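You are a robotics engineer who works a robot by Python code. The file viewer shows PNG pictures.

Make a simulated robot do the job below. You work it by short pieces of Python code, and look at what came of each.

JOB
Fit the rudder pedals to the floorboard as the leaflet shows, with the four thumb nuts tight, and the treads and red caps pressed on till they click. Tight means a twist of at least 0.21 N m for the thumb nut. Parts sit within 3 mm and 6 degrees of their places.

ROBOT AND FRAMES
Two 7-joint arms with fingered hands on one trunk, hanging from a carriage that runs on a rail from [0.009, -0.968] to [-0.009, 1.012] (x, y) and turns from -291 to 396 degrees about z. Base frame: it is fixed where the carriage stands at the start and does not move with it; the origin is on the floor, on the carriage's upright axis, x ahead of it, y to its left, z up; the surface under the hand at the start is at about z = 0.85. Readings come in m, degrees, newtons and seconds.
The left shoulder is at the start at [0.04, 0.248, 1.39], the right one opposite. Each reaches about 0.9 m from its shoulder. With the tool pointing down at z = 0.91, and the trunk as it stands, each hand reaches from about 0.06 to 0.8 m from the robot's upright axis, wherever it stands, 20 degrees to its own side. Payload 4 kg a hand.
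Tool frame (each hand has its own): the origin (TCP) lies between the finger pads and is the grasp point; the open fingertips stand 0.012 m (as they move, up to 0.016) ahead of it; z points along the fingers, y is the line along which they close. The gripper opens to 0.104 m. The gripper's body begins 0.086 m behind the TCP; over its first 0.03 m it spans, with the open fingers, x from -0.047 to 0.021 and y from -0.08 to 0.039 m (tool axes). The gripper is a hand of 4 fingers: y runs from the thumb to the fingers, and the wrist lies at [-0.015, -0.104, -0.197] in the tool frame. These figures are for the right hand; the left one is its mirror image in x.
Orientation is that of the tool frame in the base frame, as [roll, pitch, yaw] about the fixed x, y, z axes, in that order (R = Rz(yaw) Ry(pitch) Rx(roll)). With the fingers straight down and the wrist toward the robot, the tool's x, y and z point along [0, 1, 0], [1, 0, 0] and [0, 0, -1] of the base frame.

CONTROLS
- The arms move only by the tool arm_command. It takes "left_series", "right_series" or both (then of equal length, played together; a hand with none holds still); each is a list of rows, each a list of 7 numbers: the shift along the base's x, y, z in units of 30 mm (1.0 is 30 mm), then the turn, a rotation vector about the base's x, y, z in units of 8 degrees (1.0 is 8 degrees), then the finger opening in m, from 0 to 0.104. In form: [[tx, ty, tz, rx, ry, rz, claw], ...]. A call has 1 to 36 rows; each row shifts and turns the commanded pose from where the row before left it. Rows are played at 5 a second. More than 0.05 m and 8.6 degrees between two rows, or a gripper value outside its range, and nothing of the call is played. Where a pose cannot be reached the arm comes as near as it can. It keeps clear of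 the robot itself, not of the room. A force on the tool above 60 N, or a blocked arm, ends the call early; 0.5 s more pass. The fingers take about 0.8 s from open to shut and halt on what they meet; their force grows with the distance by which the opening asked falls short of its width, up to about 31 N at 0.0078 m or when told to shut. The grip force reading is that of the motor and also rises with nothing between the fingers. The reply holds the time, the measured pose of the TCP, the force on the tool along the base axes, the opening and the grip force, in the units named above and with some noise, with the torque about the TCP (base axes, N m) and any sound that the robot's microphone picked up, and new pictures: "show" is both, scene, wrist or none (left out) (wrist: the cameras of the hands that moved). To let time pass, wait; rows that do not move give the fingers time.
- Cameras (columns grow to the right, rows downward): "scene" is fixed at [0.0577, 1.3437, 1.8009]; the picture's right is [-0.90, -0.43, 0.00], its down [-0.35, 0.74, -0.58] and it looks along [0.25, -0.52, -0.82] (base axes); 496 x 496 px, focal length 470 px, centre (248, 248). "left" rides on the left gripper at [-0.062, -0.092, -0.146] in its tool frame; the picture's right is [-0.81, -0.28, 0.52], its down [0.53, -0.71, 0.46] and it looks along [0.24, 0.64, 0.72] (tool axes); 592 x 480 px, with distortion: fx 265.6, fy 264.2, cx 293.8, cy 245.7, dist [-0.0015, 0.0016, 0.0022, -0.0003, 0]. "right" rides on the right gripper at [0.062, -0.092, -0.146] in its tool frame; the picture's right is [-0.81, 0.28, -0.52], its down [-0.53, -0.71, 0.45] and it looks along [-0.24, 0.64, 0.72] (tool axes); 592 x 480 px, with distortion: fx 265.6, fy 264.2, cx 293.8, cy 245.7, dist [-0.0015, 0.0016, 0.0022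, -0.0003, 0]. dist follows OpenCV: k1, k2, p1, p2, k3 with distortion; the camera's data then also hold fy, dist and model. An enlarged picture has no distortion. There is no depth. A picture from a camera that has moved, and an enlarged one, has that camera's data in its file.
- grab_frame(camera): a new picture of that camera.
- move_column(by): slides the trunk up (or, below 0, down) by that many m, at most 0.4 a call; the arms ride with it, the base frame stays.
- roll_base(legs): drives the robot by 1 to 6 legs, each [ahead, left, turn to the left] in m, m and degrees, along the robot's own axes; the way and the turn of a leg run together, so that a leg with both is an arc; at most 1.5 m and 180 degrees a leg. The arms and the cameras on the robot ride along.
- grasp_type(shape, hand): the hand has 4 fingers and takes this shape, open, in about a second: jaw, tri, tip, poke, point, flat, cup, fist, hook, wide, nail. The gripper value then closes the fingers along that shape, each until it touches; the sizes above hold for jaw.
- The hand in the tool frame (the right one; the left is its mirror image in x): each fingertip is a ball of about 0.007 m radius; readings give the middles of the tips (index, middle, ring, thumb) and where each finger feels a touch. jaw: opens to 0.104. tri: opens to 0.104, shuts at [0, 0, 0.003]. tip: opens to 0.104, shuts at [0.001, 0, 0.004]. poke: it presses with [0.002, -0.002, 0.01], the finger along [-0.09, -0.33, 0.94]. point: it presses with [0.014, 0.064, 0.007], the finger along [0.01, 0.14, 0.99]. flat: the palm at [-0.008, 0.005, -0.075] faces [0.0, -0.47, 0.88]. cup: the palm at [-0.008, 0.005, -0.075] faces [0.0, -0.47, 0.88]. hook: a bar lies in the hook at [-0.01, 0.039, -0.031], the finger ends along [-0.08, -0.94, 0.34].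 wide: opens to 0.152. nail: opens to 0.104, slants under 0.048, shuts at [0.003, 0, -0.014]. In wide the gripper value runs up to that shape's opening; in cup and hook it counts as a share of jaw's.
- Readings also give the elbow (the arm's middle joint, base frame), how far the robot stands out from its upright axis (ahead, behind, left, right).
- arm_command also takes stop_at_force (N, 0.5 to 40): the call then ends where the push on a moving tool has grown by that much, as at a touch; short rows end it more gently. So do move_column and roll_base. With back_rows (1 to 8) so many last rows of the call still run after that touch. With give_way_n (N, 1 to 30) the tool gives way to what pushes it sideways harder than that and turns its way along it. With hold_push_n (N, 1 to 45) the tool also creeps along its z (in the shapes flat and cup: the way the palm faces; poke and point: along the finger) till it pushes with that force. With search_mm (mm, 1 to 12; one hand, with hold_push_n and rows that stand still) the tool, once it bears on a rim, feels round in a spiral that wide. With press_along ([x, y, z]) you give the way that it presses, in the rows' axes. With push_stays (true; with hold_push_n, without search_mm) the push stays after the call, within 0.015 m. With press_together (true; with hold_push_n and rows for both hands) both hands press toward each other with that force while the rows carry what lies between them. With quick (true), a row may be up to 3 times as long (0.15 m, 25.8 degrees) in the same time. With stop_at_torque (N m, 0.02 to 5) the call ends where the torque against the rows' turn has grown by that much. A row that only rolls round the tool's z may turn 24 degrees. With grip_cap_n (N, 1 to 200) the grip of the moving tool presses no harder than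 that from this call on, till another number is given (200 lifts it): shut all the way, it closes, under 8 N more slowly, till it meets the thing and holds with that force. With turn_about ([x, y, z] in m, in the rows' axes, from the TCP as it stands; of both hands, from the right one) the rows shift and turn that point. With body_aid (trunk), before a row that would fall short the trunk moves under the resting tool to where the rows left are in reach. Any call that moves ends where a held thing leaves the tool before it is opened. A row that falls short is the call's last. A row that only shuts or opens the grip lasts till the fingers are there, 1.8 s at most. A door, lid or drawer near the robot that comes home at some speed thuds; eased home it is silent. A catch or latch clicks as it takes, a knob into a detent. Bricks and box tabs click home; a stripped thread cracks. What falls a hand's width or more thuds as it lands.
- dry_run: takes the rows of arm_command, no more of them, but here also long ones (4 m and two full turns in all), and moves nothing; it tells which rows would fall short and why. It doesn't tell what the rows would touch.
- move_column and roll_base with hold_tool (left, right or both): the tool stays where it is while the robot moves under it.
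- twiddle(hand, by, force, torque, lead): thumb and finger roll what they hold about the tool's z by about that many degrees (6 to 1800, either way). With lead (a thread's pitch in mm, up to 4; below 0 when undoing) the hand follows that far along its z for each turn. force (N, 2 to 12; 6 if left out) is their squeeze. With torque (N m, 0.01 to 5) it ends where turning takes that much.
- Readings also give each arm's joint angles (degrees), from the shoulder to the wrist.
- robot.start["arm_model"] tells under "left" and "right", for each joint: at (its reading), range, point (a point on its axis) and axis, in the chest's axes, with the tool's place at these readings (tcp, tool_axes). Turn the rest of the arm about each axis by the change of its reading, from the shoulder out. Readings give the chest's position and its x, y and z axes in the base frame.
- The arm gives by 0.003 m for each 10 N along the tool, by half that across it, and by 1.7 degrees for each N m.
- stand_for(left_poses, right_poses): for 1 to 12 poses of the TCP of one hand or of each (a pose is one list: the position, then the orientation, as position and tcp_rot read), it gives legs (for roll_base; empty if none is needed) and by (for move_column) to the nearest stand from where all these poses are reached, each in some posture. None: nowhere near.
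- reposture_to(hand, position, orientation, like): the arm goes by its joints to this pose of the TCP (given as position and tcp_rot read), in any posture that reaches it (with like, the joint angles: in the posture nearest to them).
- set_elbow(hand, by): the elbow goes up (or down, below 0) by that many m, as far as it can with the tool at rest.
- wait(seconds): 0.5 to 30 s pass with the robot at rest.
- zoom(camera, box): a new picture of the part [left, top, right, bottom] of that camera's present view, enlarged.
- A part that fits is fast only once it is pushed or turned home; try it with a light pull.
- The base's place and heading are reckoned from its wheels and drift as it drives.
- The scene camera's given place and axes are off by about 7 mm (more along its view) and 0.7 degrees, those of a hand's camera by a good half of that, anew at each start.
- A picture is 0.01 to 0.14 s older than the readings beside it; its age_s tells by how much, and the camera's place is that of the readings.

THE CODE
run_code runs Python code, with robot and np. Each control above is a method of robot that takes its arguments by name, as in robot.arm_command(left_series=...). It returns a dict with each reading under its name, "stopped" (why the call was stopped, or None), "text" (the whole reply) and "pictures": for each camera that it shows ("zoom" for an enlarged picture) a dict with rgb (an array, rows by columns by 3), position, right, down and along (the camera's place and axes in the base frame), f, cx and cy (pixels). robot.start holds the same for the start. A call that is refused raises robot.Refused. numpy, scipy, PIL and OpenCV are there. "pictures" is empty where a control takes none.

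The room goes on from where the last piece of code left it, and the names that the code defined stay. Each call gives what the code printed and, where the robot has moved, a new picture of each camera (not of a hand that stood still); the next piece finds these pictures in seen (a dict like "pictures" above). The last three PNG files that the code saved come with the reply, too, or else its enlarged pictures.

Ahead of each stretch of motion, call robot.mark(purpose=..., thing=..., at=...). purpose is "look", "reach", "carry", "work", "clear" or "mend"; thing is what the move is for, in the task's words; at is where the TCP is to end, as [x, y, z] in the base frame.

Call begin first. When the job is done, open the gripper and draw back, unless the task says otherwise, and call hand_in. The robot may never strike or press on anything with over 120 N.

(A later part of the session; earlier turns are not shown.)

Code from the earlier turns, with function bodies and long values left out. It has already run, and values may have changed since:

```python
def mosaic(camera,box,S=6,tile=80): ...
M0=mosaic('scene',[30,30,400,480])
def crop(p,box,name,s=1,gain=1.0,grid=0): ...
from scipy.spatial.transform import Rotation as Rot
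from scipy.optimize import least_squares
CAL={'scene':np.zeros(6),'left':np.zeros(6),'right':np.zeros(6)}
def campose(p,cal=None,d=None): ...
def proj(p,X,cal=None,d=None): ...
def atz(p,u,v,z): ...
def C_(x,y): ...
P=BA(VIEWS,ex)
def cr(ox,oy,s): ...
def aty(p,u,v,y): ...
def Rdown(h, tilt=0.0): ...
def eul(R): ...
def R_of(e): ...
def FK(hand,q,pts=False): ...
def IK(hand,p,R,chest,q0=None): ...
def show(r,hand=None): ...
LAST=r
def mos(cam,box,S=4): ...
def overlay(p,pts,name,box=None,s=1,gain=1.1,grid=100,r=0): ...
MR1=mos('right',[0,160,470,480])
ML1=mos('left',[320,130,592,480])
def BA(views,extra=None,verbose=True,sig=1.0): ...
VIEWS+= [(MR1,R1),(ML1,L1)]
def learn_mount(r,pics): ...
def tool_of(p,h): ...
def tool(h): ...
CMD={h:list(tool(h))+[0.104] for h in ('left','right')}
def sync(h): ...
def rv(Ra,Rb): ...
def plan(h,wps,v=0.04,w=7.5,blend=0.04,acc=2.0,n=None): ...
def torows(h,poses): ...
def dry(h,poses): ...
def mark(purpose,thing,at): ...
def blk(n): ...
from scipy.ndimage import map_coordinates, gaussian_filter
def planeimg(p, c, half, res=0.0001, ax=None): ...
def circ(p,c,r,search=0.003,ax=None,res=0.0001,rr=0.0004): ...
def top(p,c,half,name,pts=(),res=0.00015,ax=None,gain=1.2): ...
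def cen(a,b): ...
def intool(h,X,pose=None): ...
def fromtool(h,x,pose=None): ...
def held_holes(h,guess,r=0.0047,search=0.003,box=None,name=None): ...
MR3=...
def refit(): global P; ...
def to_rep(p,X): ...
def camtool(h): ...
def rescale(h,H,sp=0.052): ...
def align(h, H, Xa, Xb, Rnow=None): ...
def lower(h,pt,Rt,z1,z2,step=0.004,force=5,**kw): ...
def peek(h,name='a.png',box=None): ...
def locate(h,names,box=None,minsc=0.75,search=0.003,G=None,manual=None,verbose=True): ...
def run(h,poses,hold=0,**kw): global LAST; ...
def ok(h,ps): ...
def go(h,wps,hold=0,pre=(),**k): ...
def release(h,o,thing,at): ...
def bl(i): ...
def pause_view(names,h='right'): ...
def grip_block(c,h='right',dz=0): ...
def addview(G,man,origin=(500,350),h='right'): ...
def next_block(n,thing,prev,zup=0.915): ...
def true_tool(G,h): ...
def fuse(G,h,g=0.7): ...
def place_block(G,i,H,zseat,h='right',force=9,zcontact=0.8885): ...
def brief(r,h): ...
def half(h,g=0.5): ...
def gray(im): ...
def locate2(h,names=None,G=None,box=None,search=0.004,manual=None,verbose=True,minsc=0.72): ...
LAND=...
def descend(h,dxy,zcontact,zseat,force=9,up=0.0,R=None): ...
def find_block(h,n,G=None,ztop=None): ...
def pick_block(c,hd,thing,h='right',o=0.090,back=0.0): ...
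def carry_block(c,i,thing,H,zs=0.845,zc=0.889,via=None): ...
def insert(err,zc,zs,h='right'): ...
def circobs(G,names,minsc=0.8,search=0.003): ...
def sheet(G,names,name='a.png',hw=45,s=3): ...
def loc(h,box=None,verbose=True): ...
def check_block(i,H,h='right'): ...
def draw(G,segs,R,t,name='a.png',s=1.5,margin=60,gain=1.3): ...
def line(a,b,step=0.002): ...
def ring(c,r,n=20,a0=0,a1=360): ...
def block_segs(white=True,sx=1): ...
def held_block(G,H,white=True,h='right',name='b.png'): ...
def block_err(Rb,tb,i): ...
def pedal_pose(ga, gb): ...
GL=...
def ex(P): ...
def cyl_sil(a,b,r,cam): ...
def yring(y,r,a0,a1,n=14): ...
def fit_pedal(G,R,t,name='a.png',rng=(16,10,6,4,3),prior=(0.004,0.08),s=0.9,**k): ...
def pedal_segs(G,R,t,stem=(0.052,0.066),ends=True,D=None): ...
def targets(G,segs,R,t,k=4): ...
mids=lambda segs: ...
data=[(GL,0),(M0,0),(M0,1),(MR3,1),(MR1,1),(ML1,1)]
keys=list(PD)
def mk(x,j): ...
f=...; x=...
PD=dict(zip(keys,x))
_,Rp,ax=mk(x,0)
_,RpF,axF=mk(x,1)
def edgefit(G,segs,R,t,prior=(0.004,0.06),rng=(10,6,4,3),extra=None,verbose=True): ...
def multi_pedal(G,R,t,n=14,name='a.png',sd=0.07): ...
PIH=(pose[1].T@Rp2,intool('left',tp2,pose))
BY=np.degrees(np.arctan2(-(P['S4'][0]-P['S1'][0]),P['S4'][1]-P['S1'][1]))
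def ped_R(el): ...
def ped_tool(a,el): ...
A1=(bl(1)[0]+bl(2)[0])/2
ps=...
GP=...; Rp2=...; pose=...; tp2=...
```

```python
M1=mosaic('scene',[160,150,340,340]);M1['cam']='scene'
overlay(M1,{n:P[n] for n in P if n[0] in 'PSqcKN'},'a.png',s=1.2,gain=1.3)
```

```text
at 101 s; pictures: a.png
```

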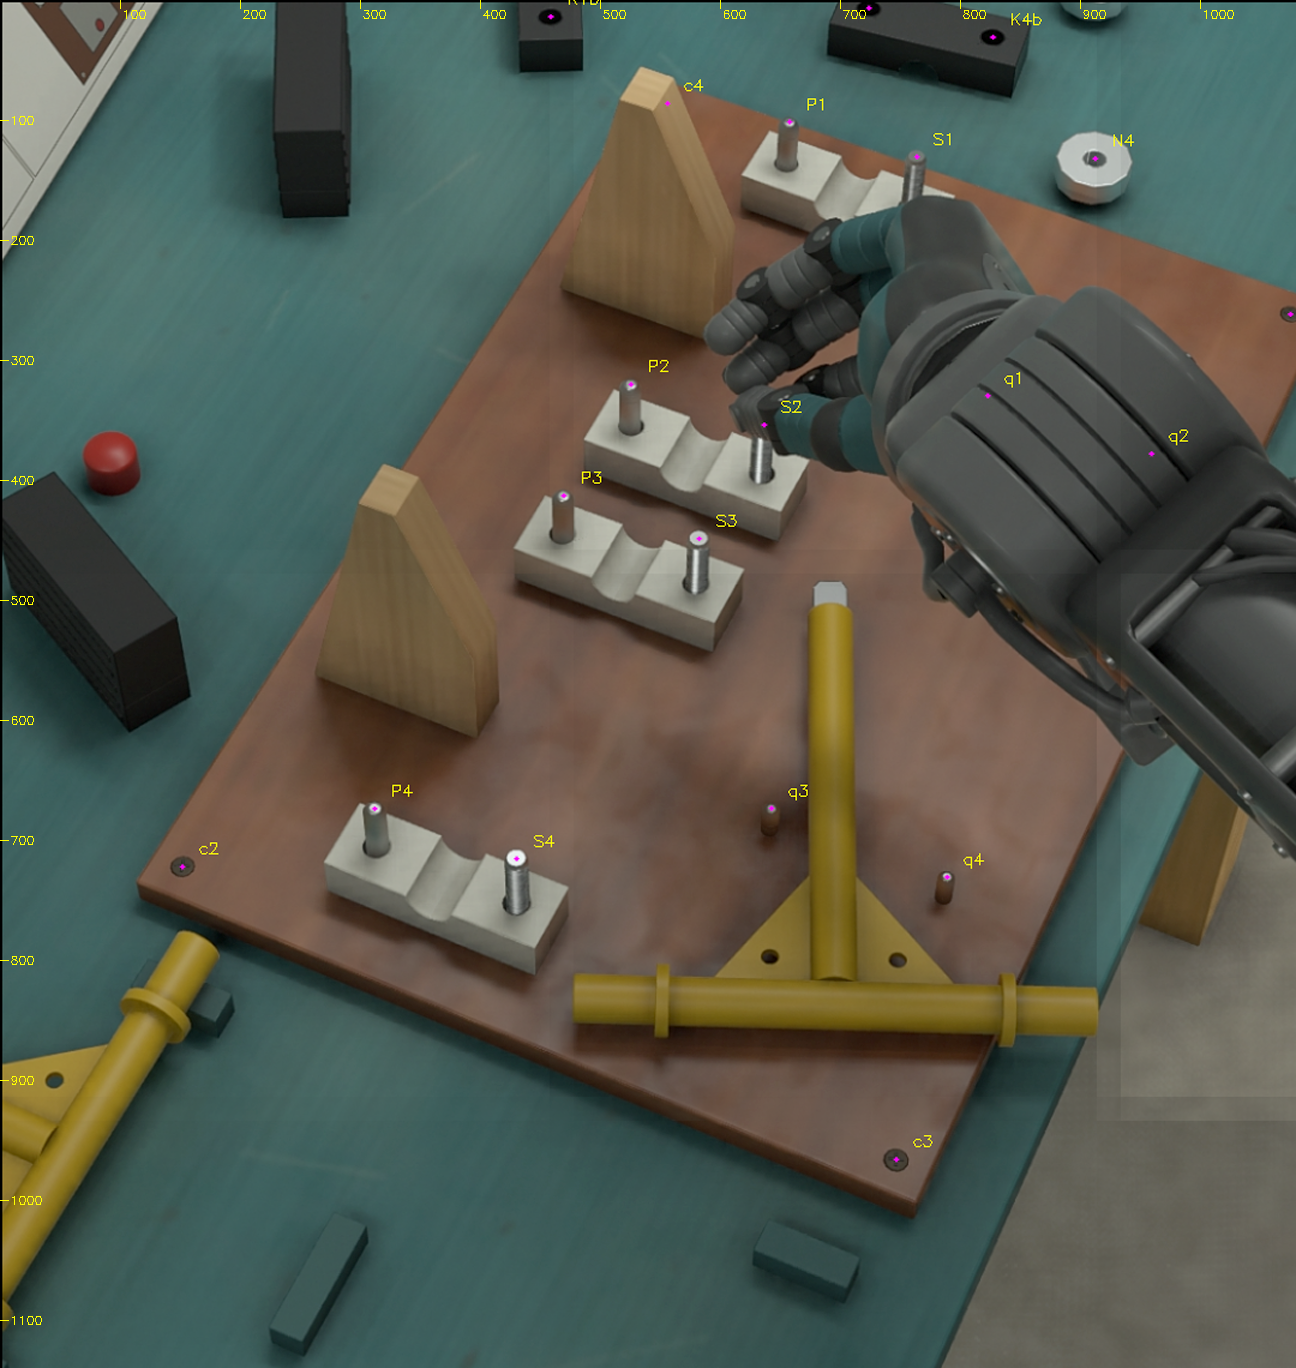

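```python
ha,hb=[atz(M1,(u+.5)/1.2-.5,(v+.5)/1.2-.5,0.8415) for u,v in [(898,960),(770,956)]]
a0,R0p=pedal_pose(ha,hb)
def pedal_long(G,R,t): return pedal_segs(G,R,t,stem=(0.052,0.158))
Rf,tf=R0p,a0
for rng in ((6,4),(3,3)):
    Rf,tf=edgefit(M1,pedal_long(M1,Rf,tf),Rf,tf,rng=rng,prior=(0.003,0.03),extra=lambda R,t:[((R@[0,.056,0]+t)[2]-0.8409)/.0003,((R@[0.162,0,0]+t)[2]-0.8369)/.0003])
draw(M1,pedal_long(M1,Rf,tf),Rf,tf,'a.png',1.5)
print(tf,Rf,np.degrees(np.arctan2(Rf[1,0],Rf[0,0])))
for n in ('q3','q4','S4','S3'): print(n,(P[n]-tf)@Rf)
print('collar',Rf@[0,-.056,0]+tf)
print(LAST['left_fingertips'],LAST['right_joint angles'])
```

```text
edgefit inl 0.99 med 0.20
edgefit inl 1.00 med 0.01
[0.2279 0.8183 0.8409] [[ 0.4022  0.9155  0.0093]
 [-0.9152  0.4023 -0.0227]
 [-0.0245  0.0006  0.9997]] -66.27521169942855
q3 [0.0748 0.0206 0.0036]
q4 [ 0.0493 -0.0381  0.0028]
S4 [0.0317 0.1044 0.0339]
S3 [0.1639 0.0472 0.0373]
collar [0.1766 0.7957 0.8408]
[[-0.0057, 0.0055, 0.0035], [0.0111, 0.0042, 0.0041], [0.0271, 0.0044, -0.0001], [0.002, -0.0019, 0.0011]] [28.7, 42.2, -43.7, 53.1, 96.4, -72.5, -110.1]
at 101 s; pictures: a.png
```

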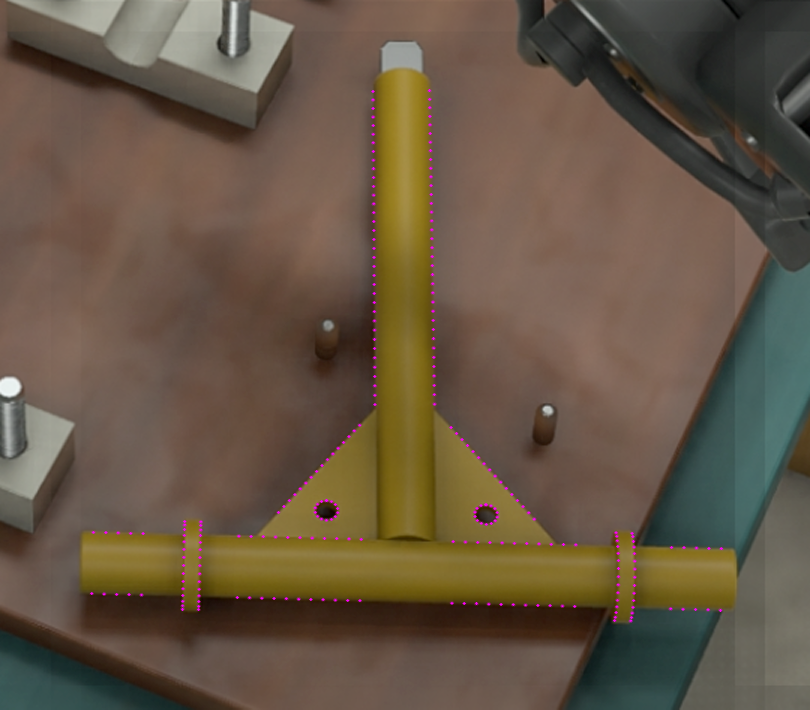

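```python
Rg=Rf@Rdown(-90);gp=tf+Rf@[0.0615,0,0.002];print(gp,eul(Rg))
chest=np.array(LAST['chest position'])
for q0 in (LAST['left_joint angles'],[-21,37,-4,98,73,-71,-140],[0,40,30,100,90,-90,-150]):
    print(IK('left',gp,Rg,chest,q0))
sync('left')
ps=plan('left',[([0.27,0.755,0.96],Rf@Rdown(-120),0.04),(gp+[0,0,0.035],Rg,0.032),(gp,None,None)],blend=0.03)
print(len(ps),robot.dry_run(left_series=torows('left',ps))['text'])
```

```text
[0.2527 0.7619 0.8414] [-179.9632    1.4016  -66.2752]
(array([  34.2947,   31.0277,  -84.9321,   85.4547,   80.5186,  -72.4505, -106.858 ]), np.float64(7.700909501832893e-05), np.float64(42.54948448812932))
(array([  34.2951,   31.0277,  -84.9327,   85.4547,   80.5189,  -72.4502, -106.8579]), np.float64(7.697635367767447e-05), np.float64(42.54980113283925))
(array([  34.2954,   31.0277,  -84.9331,   85.4547,   80.5192,  -72.45  , -106.8579]), np.float64(7.697382779381326e-05), np.float64(42.5500287145838))
21 every row is in reach
left fingertips at the last pose, as now bent (base frame): [[0.245, 0.767, 0.836], [0.253, 0.752, 0.836], [0.259, 0.737, 0.839], [0.255, 0.763, 0.839]]
at 101 s; pictures: scene
```

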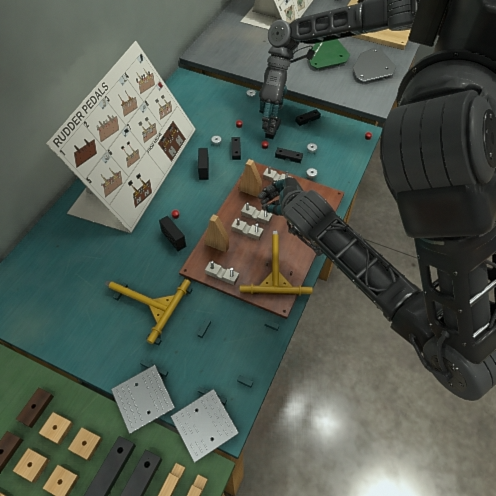

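```python
mark('mend','rudder pedal',gp)
r=robot.grasp_type(shape='tri',hand='left');LAST=r;CMD['left'][2]=0.104;print(r['left_fingertips']);half('left',0.5)
ps=plan('left',[([0.27,0.755,0.96],Rf@Rdown(-120),0.05),(gp+[0,0,0.028],Rg,0.034)],blend=0.03)
if ok('left',ps):
    r=run('left',ps,hold=1);print(r['left_joint angles'],r['left_fingertips'])
    GP=mos('left',[200,60,592,480]);GP=locate2('left',G=GP,manual=circobs(GP,['q1','q2','q4','c3','c1'],0.8))
    R2_,t2_=multi_pedal(GP,Rf,tf,sd=0.02);print(t2_-tf,np.degrees(rv(Rf,R2_)),true_tool(GP,'left')[0]-CMD['left'][0])
    print('stem in tool',intool('left',t2_+R2_@[0.0615,0,0],true_tool(GP,'left')))
```

```text
[[-0.0081, 0.0533, 0.0046], [0.0087, 0.0558, 0.0052], [0.0238, -0.008, -0.0533], [0.0012, -0.052, 0.004]]
t=106.2 left cmd=[0.2527 0.7619 0.8694] cam-cmd=[ 2.1  0.5 -0.4] read-cmd=[ 2.5  1.7 -2.7] rerr=[ 0.1  0.1 -0.3] F=[0.0, -0.7, -0.6] T=[-0.01, 0.01, -0.02] open=0.0338 gf=0.1
[18.6, 28.6, -61.3, 90.5, 66.2, -88.4, -108.5] [[-0.0076, 0.0245, 0.0038], [0.0088, 0.0234, 0.0036], [0.0249, -0.0068, -0.0549], [-0.0005, -0.024, 0.0023]]
too few landmarks ['c3']
best 0.9550561797752809 0
[-0.0001 -0.0006  0.0023] [ 0.2369 -0.3288  0.0863] [ 0.0021  0.0005 -0.0004]
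stem in tool [0.0009 0.0023 0.0274]
at 106 s; pictures: scene, left, a.png
```

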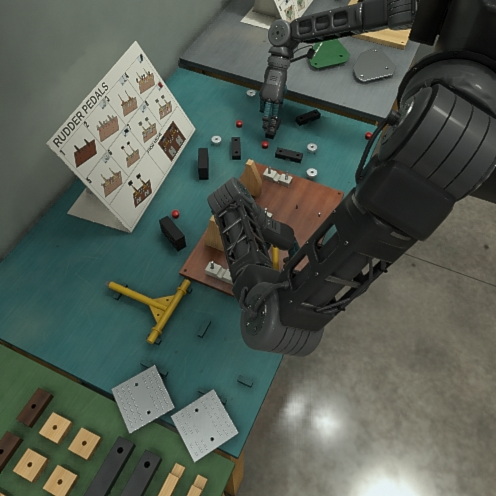

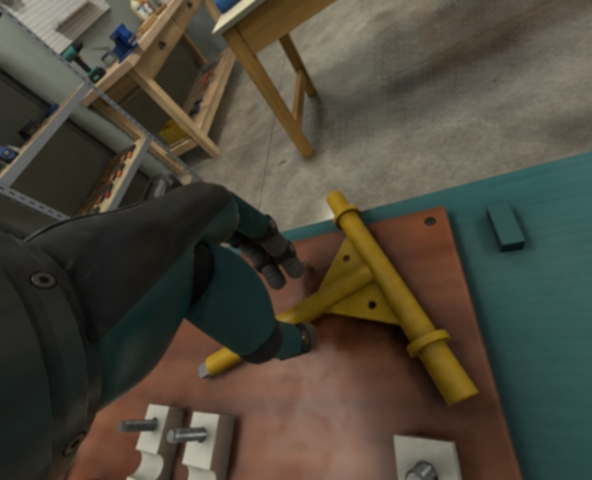

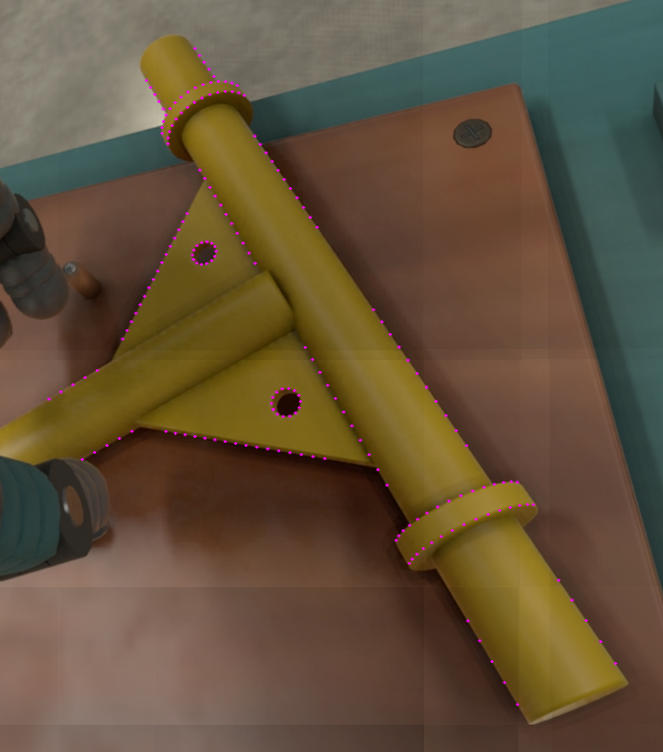

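```python
p,R,o=CMD['left'];p=p+R@[0.0005,0.0014,0]
ps=[(p+[0,0,-dz],R,o) for dz in (0.005,0.010,0.015,0.019,0.022,0.0245,0.0265,0.028,0.0295,0.031)]
r=run('left',ps,stop_at_force=2.5)
p,R,_=CMD['left']
r=run('left',[(p,R,0.0)],grip_cap_n=20);print(r['left_fingertips'])
GP=mos('left',[200,100,592,480]);pose=tool_of(GP,'left')
R2_,t2_=multi_pedal(GP,Rf,tf,sd=0.03);print('stem in tool',intool('left',t2_+R2_@[0.0615,0,0],pose),np.degrees(rv(Rf,R2_)),t2_-tf)
```

```text
t=108.4 left cmd=[0.2516 0.7609 0.8433] cam-cmd=[ 0.1  1.  -0. ] read-cmd=[ 0.5  2.1 -0.2] rerr=[ 0.1  0.1 -0.2] F=[0.1, -0.3, 0.2] T=[-0.01, -0.01, 0.01] open=0.0342 gf=0.1
   > left_touch: [-, [0.0127, 0.0233, 0.0116], -, -]
   > stopped in row 8 (left hand): the force on the tool changed by as much as was asked; the commanded pose now lies on the row's line, as far along as the tool got
t=109.1 left cmd=[0.2516 0.7609 0.8433] cam-cmd=[0.6 2.1 1.3] read-cmd=[-0.8  2.3  0.1] rerr=[ 0.1  0.  -0.2] F=[0.0, 0.4, 0.3] T=[-0.01, -0.03, 0.01] open=0.0191 gf=0.0
   > left_mean force: [0.02, 0.12, 0.74]
   > left_touch: [-, -, -, [-0.0035, -0.0204, 0.0126]]
[[-0.0098, 0.0144, 0.0037], [0.0094, 0.0169, 0.0038], [0.0249, -0.0068, -0.0549], [0.0002, -0.0165, 0.0031]]
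best 0.9719101123595506 0
stem in tool [0.0008 0.0001 0.0034] [ 0.1973 -0.3341 -0.0219] [-0.0003  0.0003  0.0018]
at 109 s; pictures: scene, left, a.png
```

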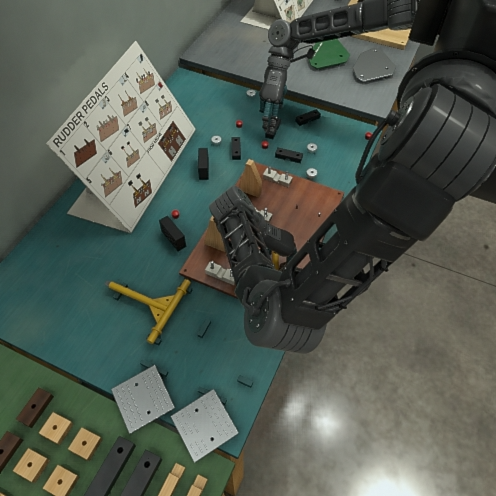

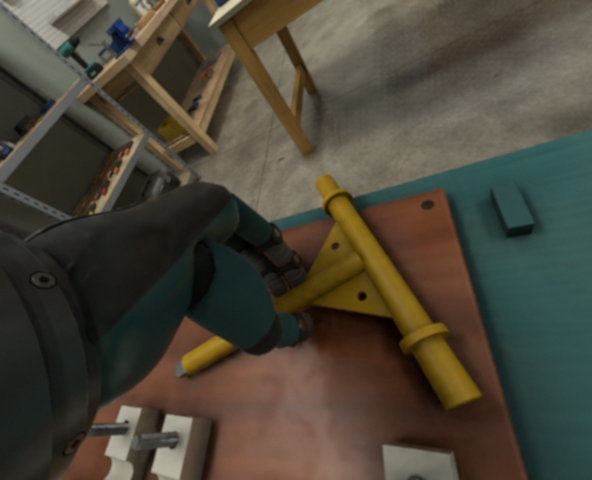

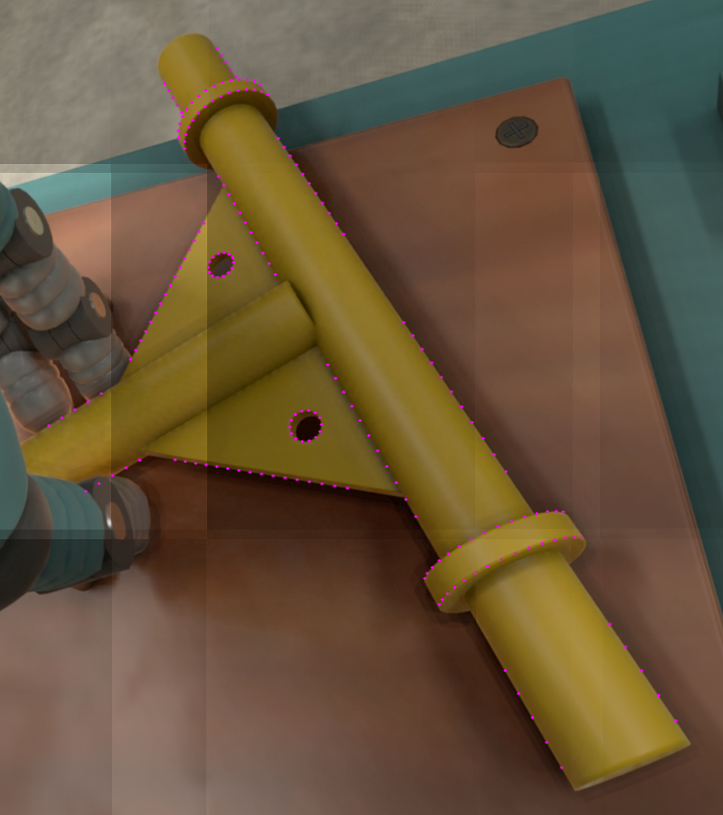

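```python
p,R,_=CMD['left']
r=run('left',[(p,R,0.0)]*3,grip_cap_n=20);print(r['left_fingertips'])
GP=mos('left',[200,100,592,480]);pose=tool_of(GP,'left')
R2_,t2_=multi_pedal(GP,Rf,tf,sd=0.03);print('stem in tool',intool('left',t2_+R2_@[0.0615,0,0],pose),np.degrees(rv(Rf,R2_)),t2_-tf)
```

```text
t=110.3 left cmd=[0.2516 0.7609 0.8433] cam-cmd=[0.1 1.8 1.1] read-cmd=[-0.7  1.9  0.4] rerr=[ 0.1  0.1 -0.2] F=[-0.3, -1.4, 0.9] T=[0.0, 0.05, 0.02] open=0.0093 gf=19.6
   > left_mean force: [-0.21, -0.34, 1.22]
   > left_touch: [[-0.008, 0.0067, 0.0041], [0.0087, 0.0061, 0.0021], -, [-0.0004, -0.0092, 0.0021]]
[[-0.0094, 0.0109, 0.0046], [0.0082, 0.0108, 0.0027], [0.0247, -0.0074, -0.0604], [-0.0012, -0.0142, 0.003]]
best 0.9719101123595506 0
stem in tool [ 0.0009 -0.0007  0.003 ] [-0.0549 -0.4519 -0.927 ] [0.0008 0.0006 0.0017]
at 110 s; pictures: scene, left, a.png
```

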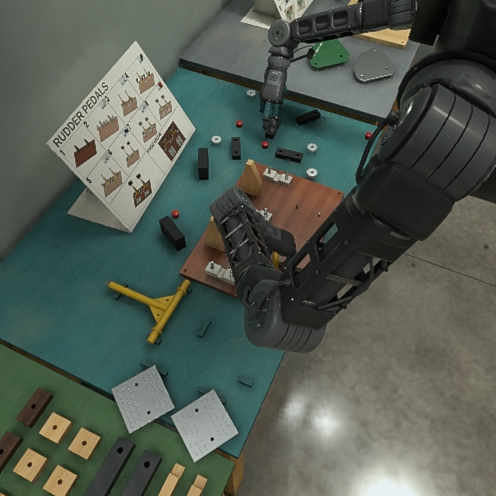

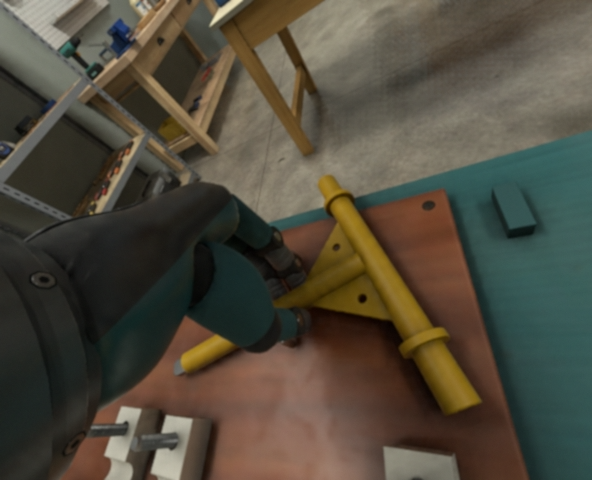

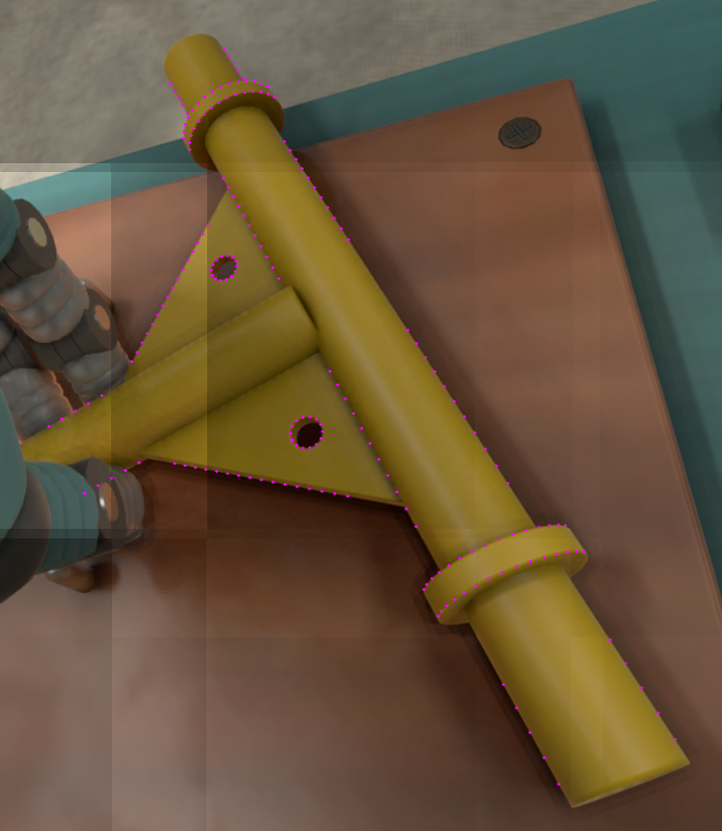

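```python
def ped_now(h='left',name='a.png',box=[200,100,592,480],sd=0.04):
    global PIH,GP
    GP=mos(h,box);pose=tool_of(GP,h)
    R_,t_=multi_pedal(GP,pose[1]@PIH[0],fromtool(h,PIH[1],pose),sd=sd,name=name)
    new=(pose[1].T@R_,intool(h,t_,pose));print('change in hand',np.round(np.degrees(rv(PIH[0],new[0])),1),np.round((new[1]-PIH[1])*1000,1),'grip point',np.round((new[1]+new[0]@[.0615,0,0])*1000,1))
    if GP['inl']>0.6 or True: PIH=new
    return R_,t_
PIH=(pose[1].T@R2_,intool('left',t2_,pose))
mark('carry','rudder pedal',[0.384,0.558,0.905])
p,R,_=CMD['left'];r=go('left',[(p+[0,0,0.018],None,None)],v=0.008,hold=1);print(r['left_fingertips'])
ped_now()
LAST=robot.wait(seconds=1.0);print(LAST['left_opening'],LAST.get('left_touch'),LAST['left_fingertips'])
ped_now()
```

```text
t=111.9 left cmd=[0.2516 0.7609 0.8613] cam-cmd=[ 0.2  0.7 -0.4] read-cmd=[-0.2  1.6 -0.6] rerr=[ 0.1 -0.  -0.2] F=[-0.3, 0.1, -2.3] T=[-0.06, -0.02, 0.01] open=0.0093 gf=20.0
   > left_touch: [[-0.009, 0.0059, 0.0029], [0.0093, 0.0068, 0.0011], -, [0.0004, -0.0088, 0.0013]]
[[-0.0094, 0.0109, 0.0046], [0.0082, 0.0108, 0.0027], [0.0257, -0.0042, -0.0664], [0.0009, -0.0139, 0.0022]]
best 0.9382022471910112 0
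change in hand [0.4 4.3 1.3] [ 0.4 -1.3  4.5] grip point [ 1.1 -0.6  2.9]
0.0089 [[-0.0091, 0.0062, 0.0034], [0.0083, 0.0075, 0.002], None, [0.0001, -0.0097, 0.002]] [[-0.0094, 0.0109, 0.0046], [0.0078, 0.0106, 0.0024], [0.0257, -0.0042, -0.0664], [-0.0002, -0.014, 0.0042]]
best 0.9438202247191011 0
change in hand [-0.1 -0.6  1.8] [-0.3 -2.1 -0.7] grip point [ 0.7 -0.7  2.9]
at 113 s; pictures: scene, left, a.png
```

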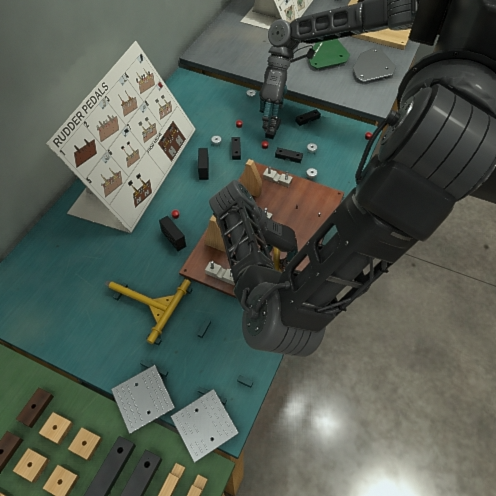

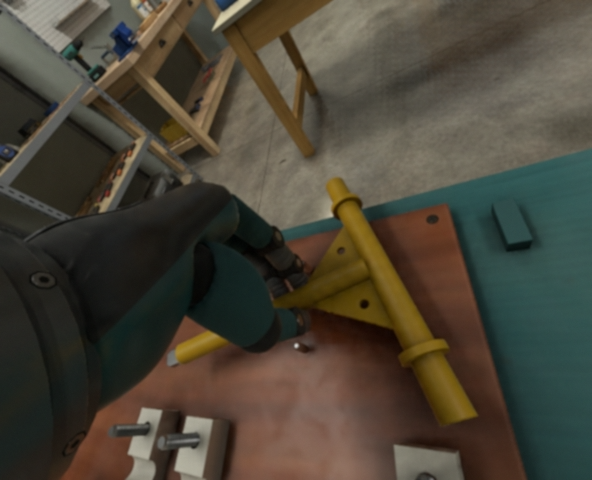

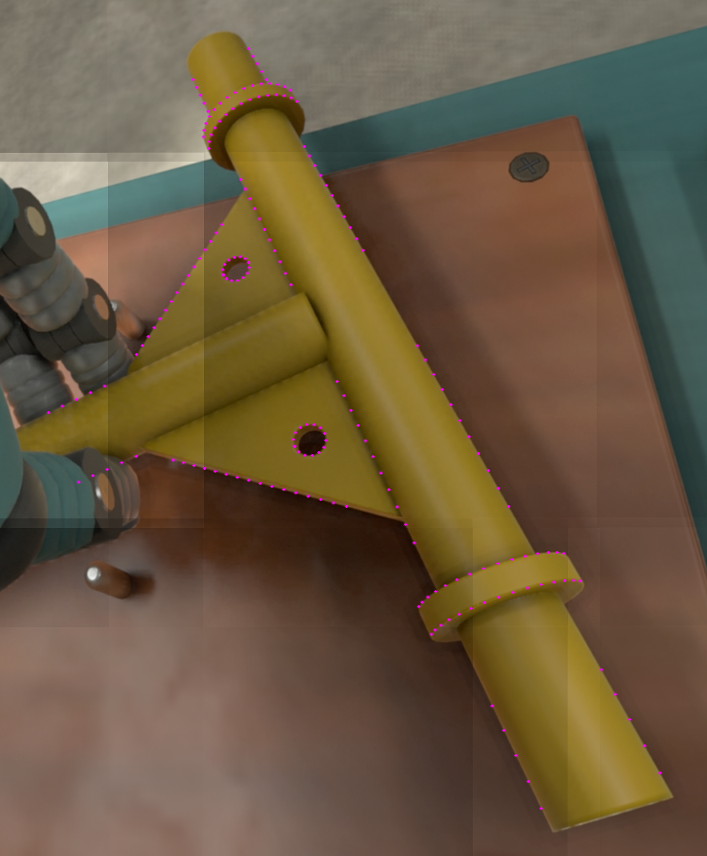

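```python
def ped_R(el,hd=None): return Rot.from_euler('z',BY if hd is None else hd,degrees=True).as_matrix()@Rot.from_euler('y',-el,degrees=True).as_matrix()
def ped_tool(a,el,hd=None):
    R=ped_R(el,hd)@PIH[0].T;return np.array(a)-R@PIH[1],R,None
A1=(bl(1)[0]+bl(2)[0])/2;A1[2]=0.845
ps=plan('left',[ped_tool([0.25,0.78,0.885],28,-50),ped_tool([0.275,0.68,0.90],65,-12),ped_tool([0.305,A1[1],0.895],73)],v=0.03,w=6.5,blend=0.04,acc=3)
print(len(ps))
if ok('left',ps):
    r=run('left',ps);print(r['left_joint angles'],r['left_fingertips'])
    if not r['stopped']:
        R_,t_=ped_now(box=[200,60,592,480],name='b.png');print(t_,np.degrees(rv(ped_R(73),R_)))
        overlay(GP,{n:P[n] for n in LAND if n in P},'a.png',s=0.7)
```

```text
20
t=117.3 left cmd=[0.3201 0.5576 0.9542] cam-cmd=[-0.9  2.2  0.4] read-cmd=[-0.8  3.3 -0. ] rerr=[ 0.5  0.3 -0.2] F=[0.7, -0.1, -2.4] T=[0.01, -0.04, 0.0] open=0.0088 gf=20.1
   > left_touch: [[-0.0094, 0.0062, 0.0025], [0.0092, 0.0063, 0.0034], -, [0.0, -0.0089, 0.0021]]
[-29.6, -0.6, -39.0, 96.9, 26.4, 1.4, -119.4] [[-0.0094, 0.0109, 0.0046], [0.0092, 0.0103, 0.0034], [0.0257, -0.0042, -0.0664], [-0.0002, -0.014, 0.0042]]
best 0.8651685393258427 4
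change in hand [-0.8 -1.  -2.4] [-0.3  3.9  1.3] grip point [0.6 0.6 5.2]
[0.3049 0.557  0.895 ] [-2.0686  1.3362 -0.1608]
at 117 s; pictures: scene, left, b.png, a.png
```

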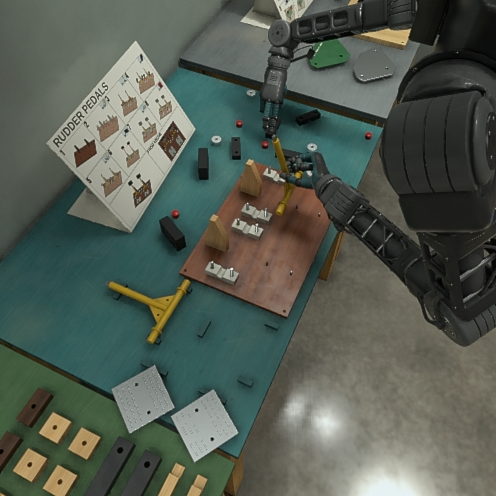

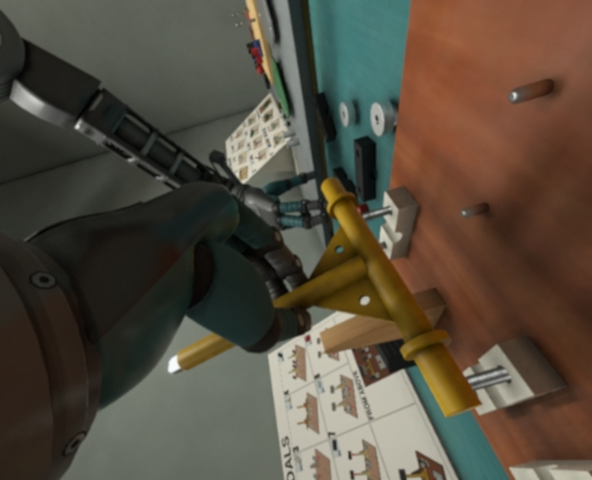

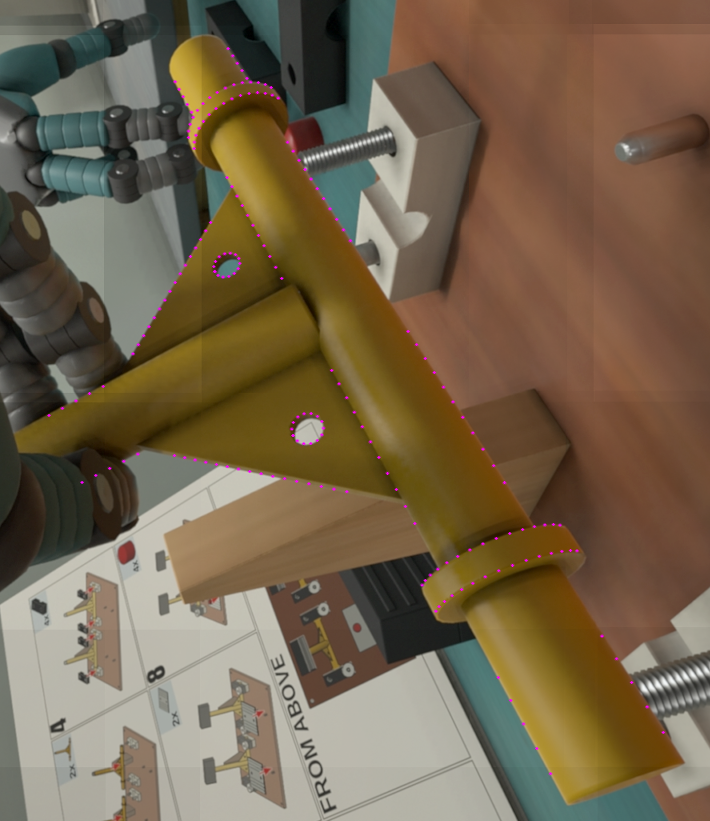

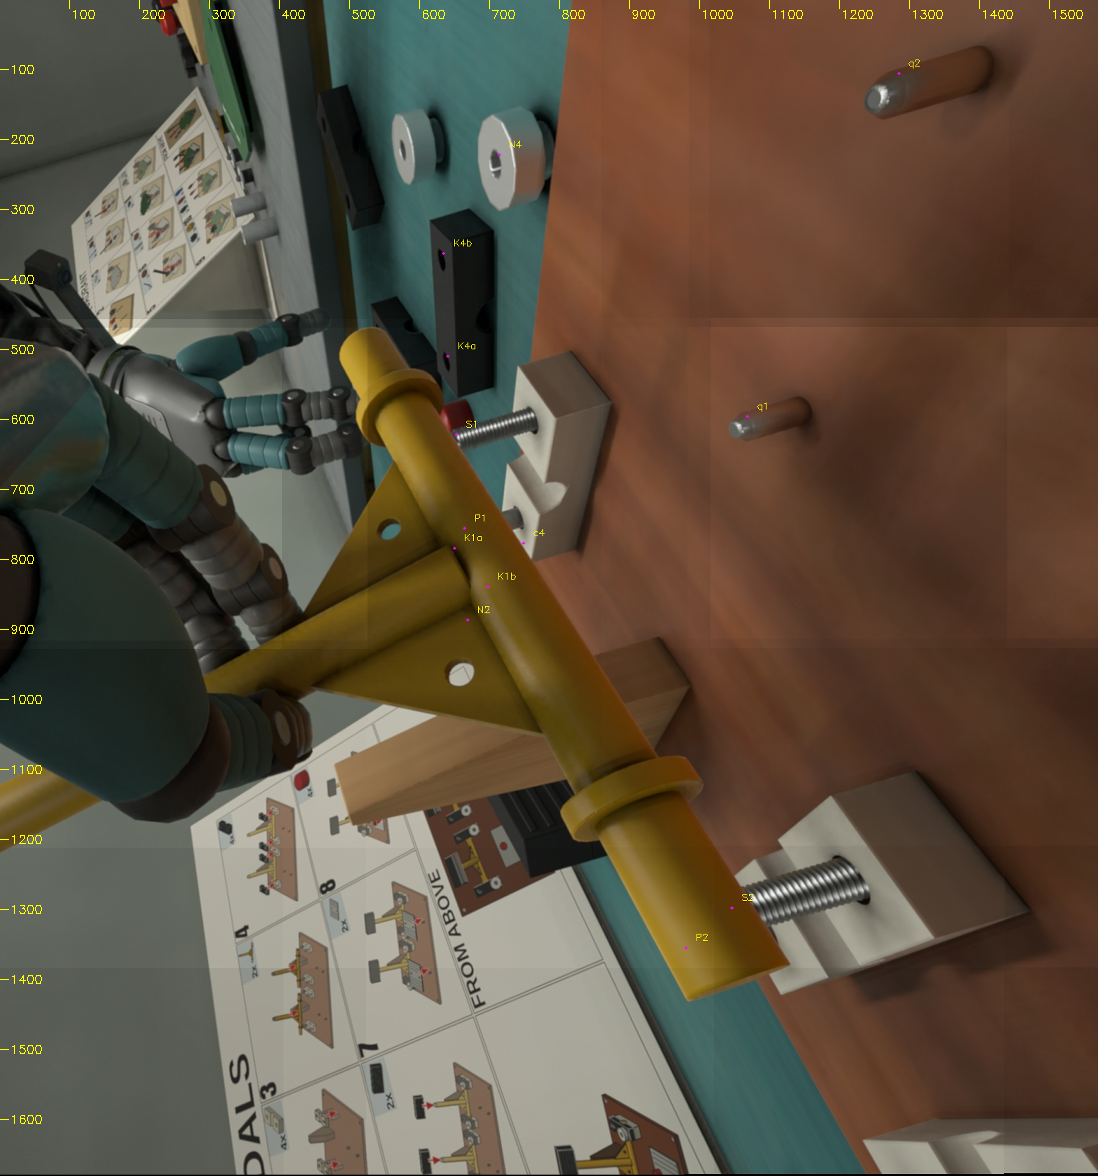

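```python
o={n:((u+.5)/.7-.5,(v+.5)/.7-.5) for n,(u,v) in dict(q2=(878,97),q1=(737,429),N4=(496,163),N3=(403,150),K4b=(441,260),K4a=(445,362)).items()}
GP['ps']=0.0015;GP['sig']=1.5;VIEWS.append((GP,o))
GR=mos('right',[120,0,420,240]);overlay(GR,{n:P[n] for n in P},'a.png',s=1.2)
M2=mosaic('scene',[225,125,325,245]);M2['cam']='scene';crop(M2,[0,0,600,720],'b.png',1.3,1.3)
refit();print(CAL,GP['d'])
```

```text
drift [-0.0005 -0.0002 -0.0013]
0 scene rms 0.33 {} [ 0. -0.  0.  0.  0.  0.]
1 left rms 0.31 {} [ 0.2 -0.2  0.2 -0.2  0.2 -0.6]
2 right rms 0.21 {} [-0.4  0.2 -0.3 -0.3  0.6  0.4]
3 right rms 0.30 {} [-0.9  0.2  0.2  0.2  0.3  1.3]
4 left rms 0.27 {} [-0.   0.3 -0.2  0.5  0.1 -0.2]
5 right rms 0.23 {} [ 0.1  0.3  0.6 -0.1  0.3 -0.6]
6 right rms 0.33 {} [ 0.  -1.   0.2 -0.3 -0.2 -1.4]
7 right rms 0.61 {} [ 0.5 -0.6 -0.6  0.5 -1.2  0.3]
8 right rms 0.31 {} [ 0.2  0.7  0.2 -0.1 -0.4 -0.8]
9 right rms 0.45 {} [ 0.4  0.  -0.3  0.5  0.6  1.2]
10 left rms 0.56 {} [-0.1  0.1 -0.  -0.3  0.4  0.5]
11 left rms 0.57 {} [-0.5 -0.1 -0.4 -0.6  0.  -0.1]
{'scene': array([-0.0026, -0.0027, -0.0045, -0.0096,  0.0062, -0.0044]), 'left': array([ 0.0012, -0.0032, -0.0012,  0.0017, -0.0019, -0.0045]), 'right': array([ 0.0009,  0.001 , -0.0015,  0.0031, -0.0046, -0.0016])} [-0.0005 -0.0001 -0.0004 -0.0006  0.     -0.0001]
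at 117 s; pictures: a.png, b.png
```

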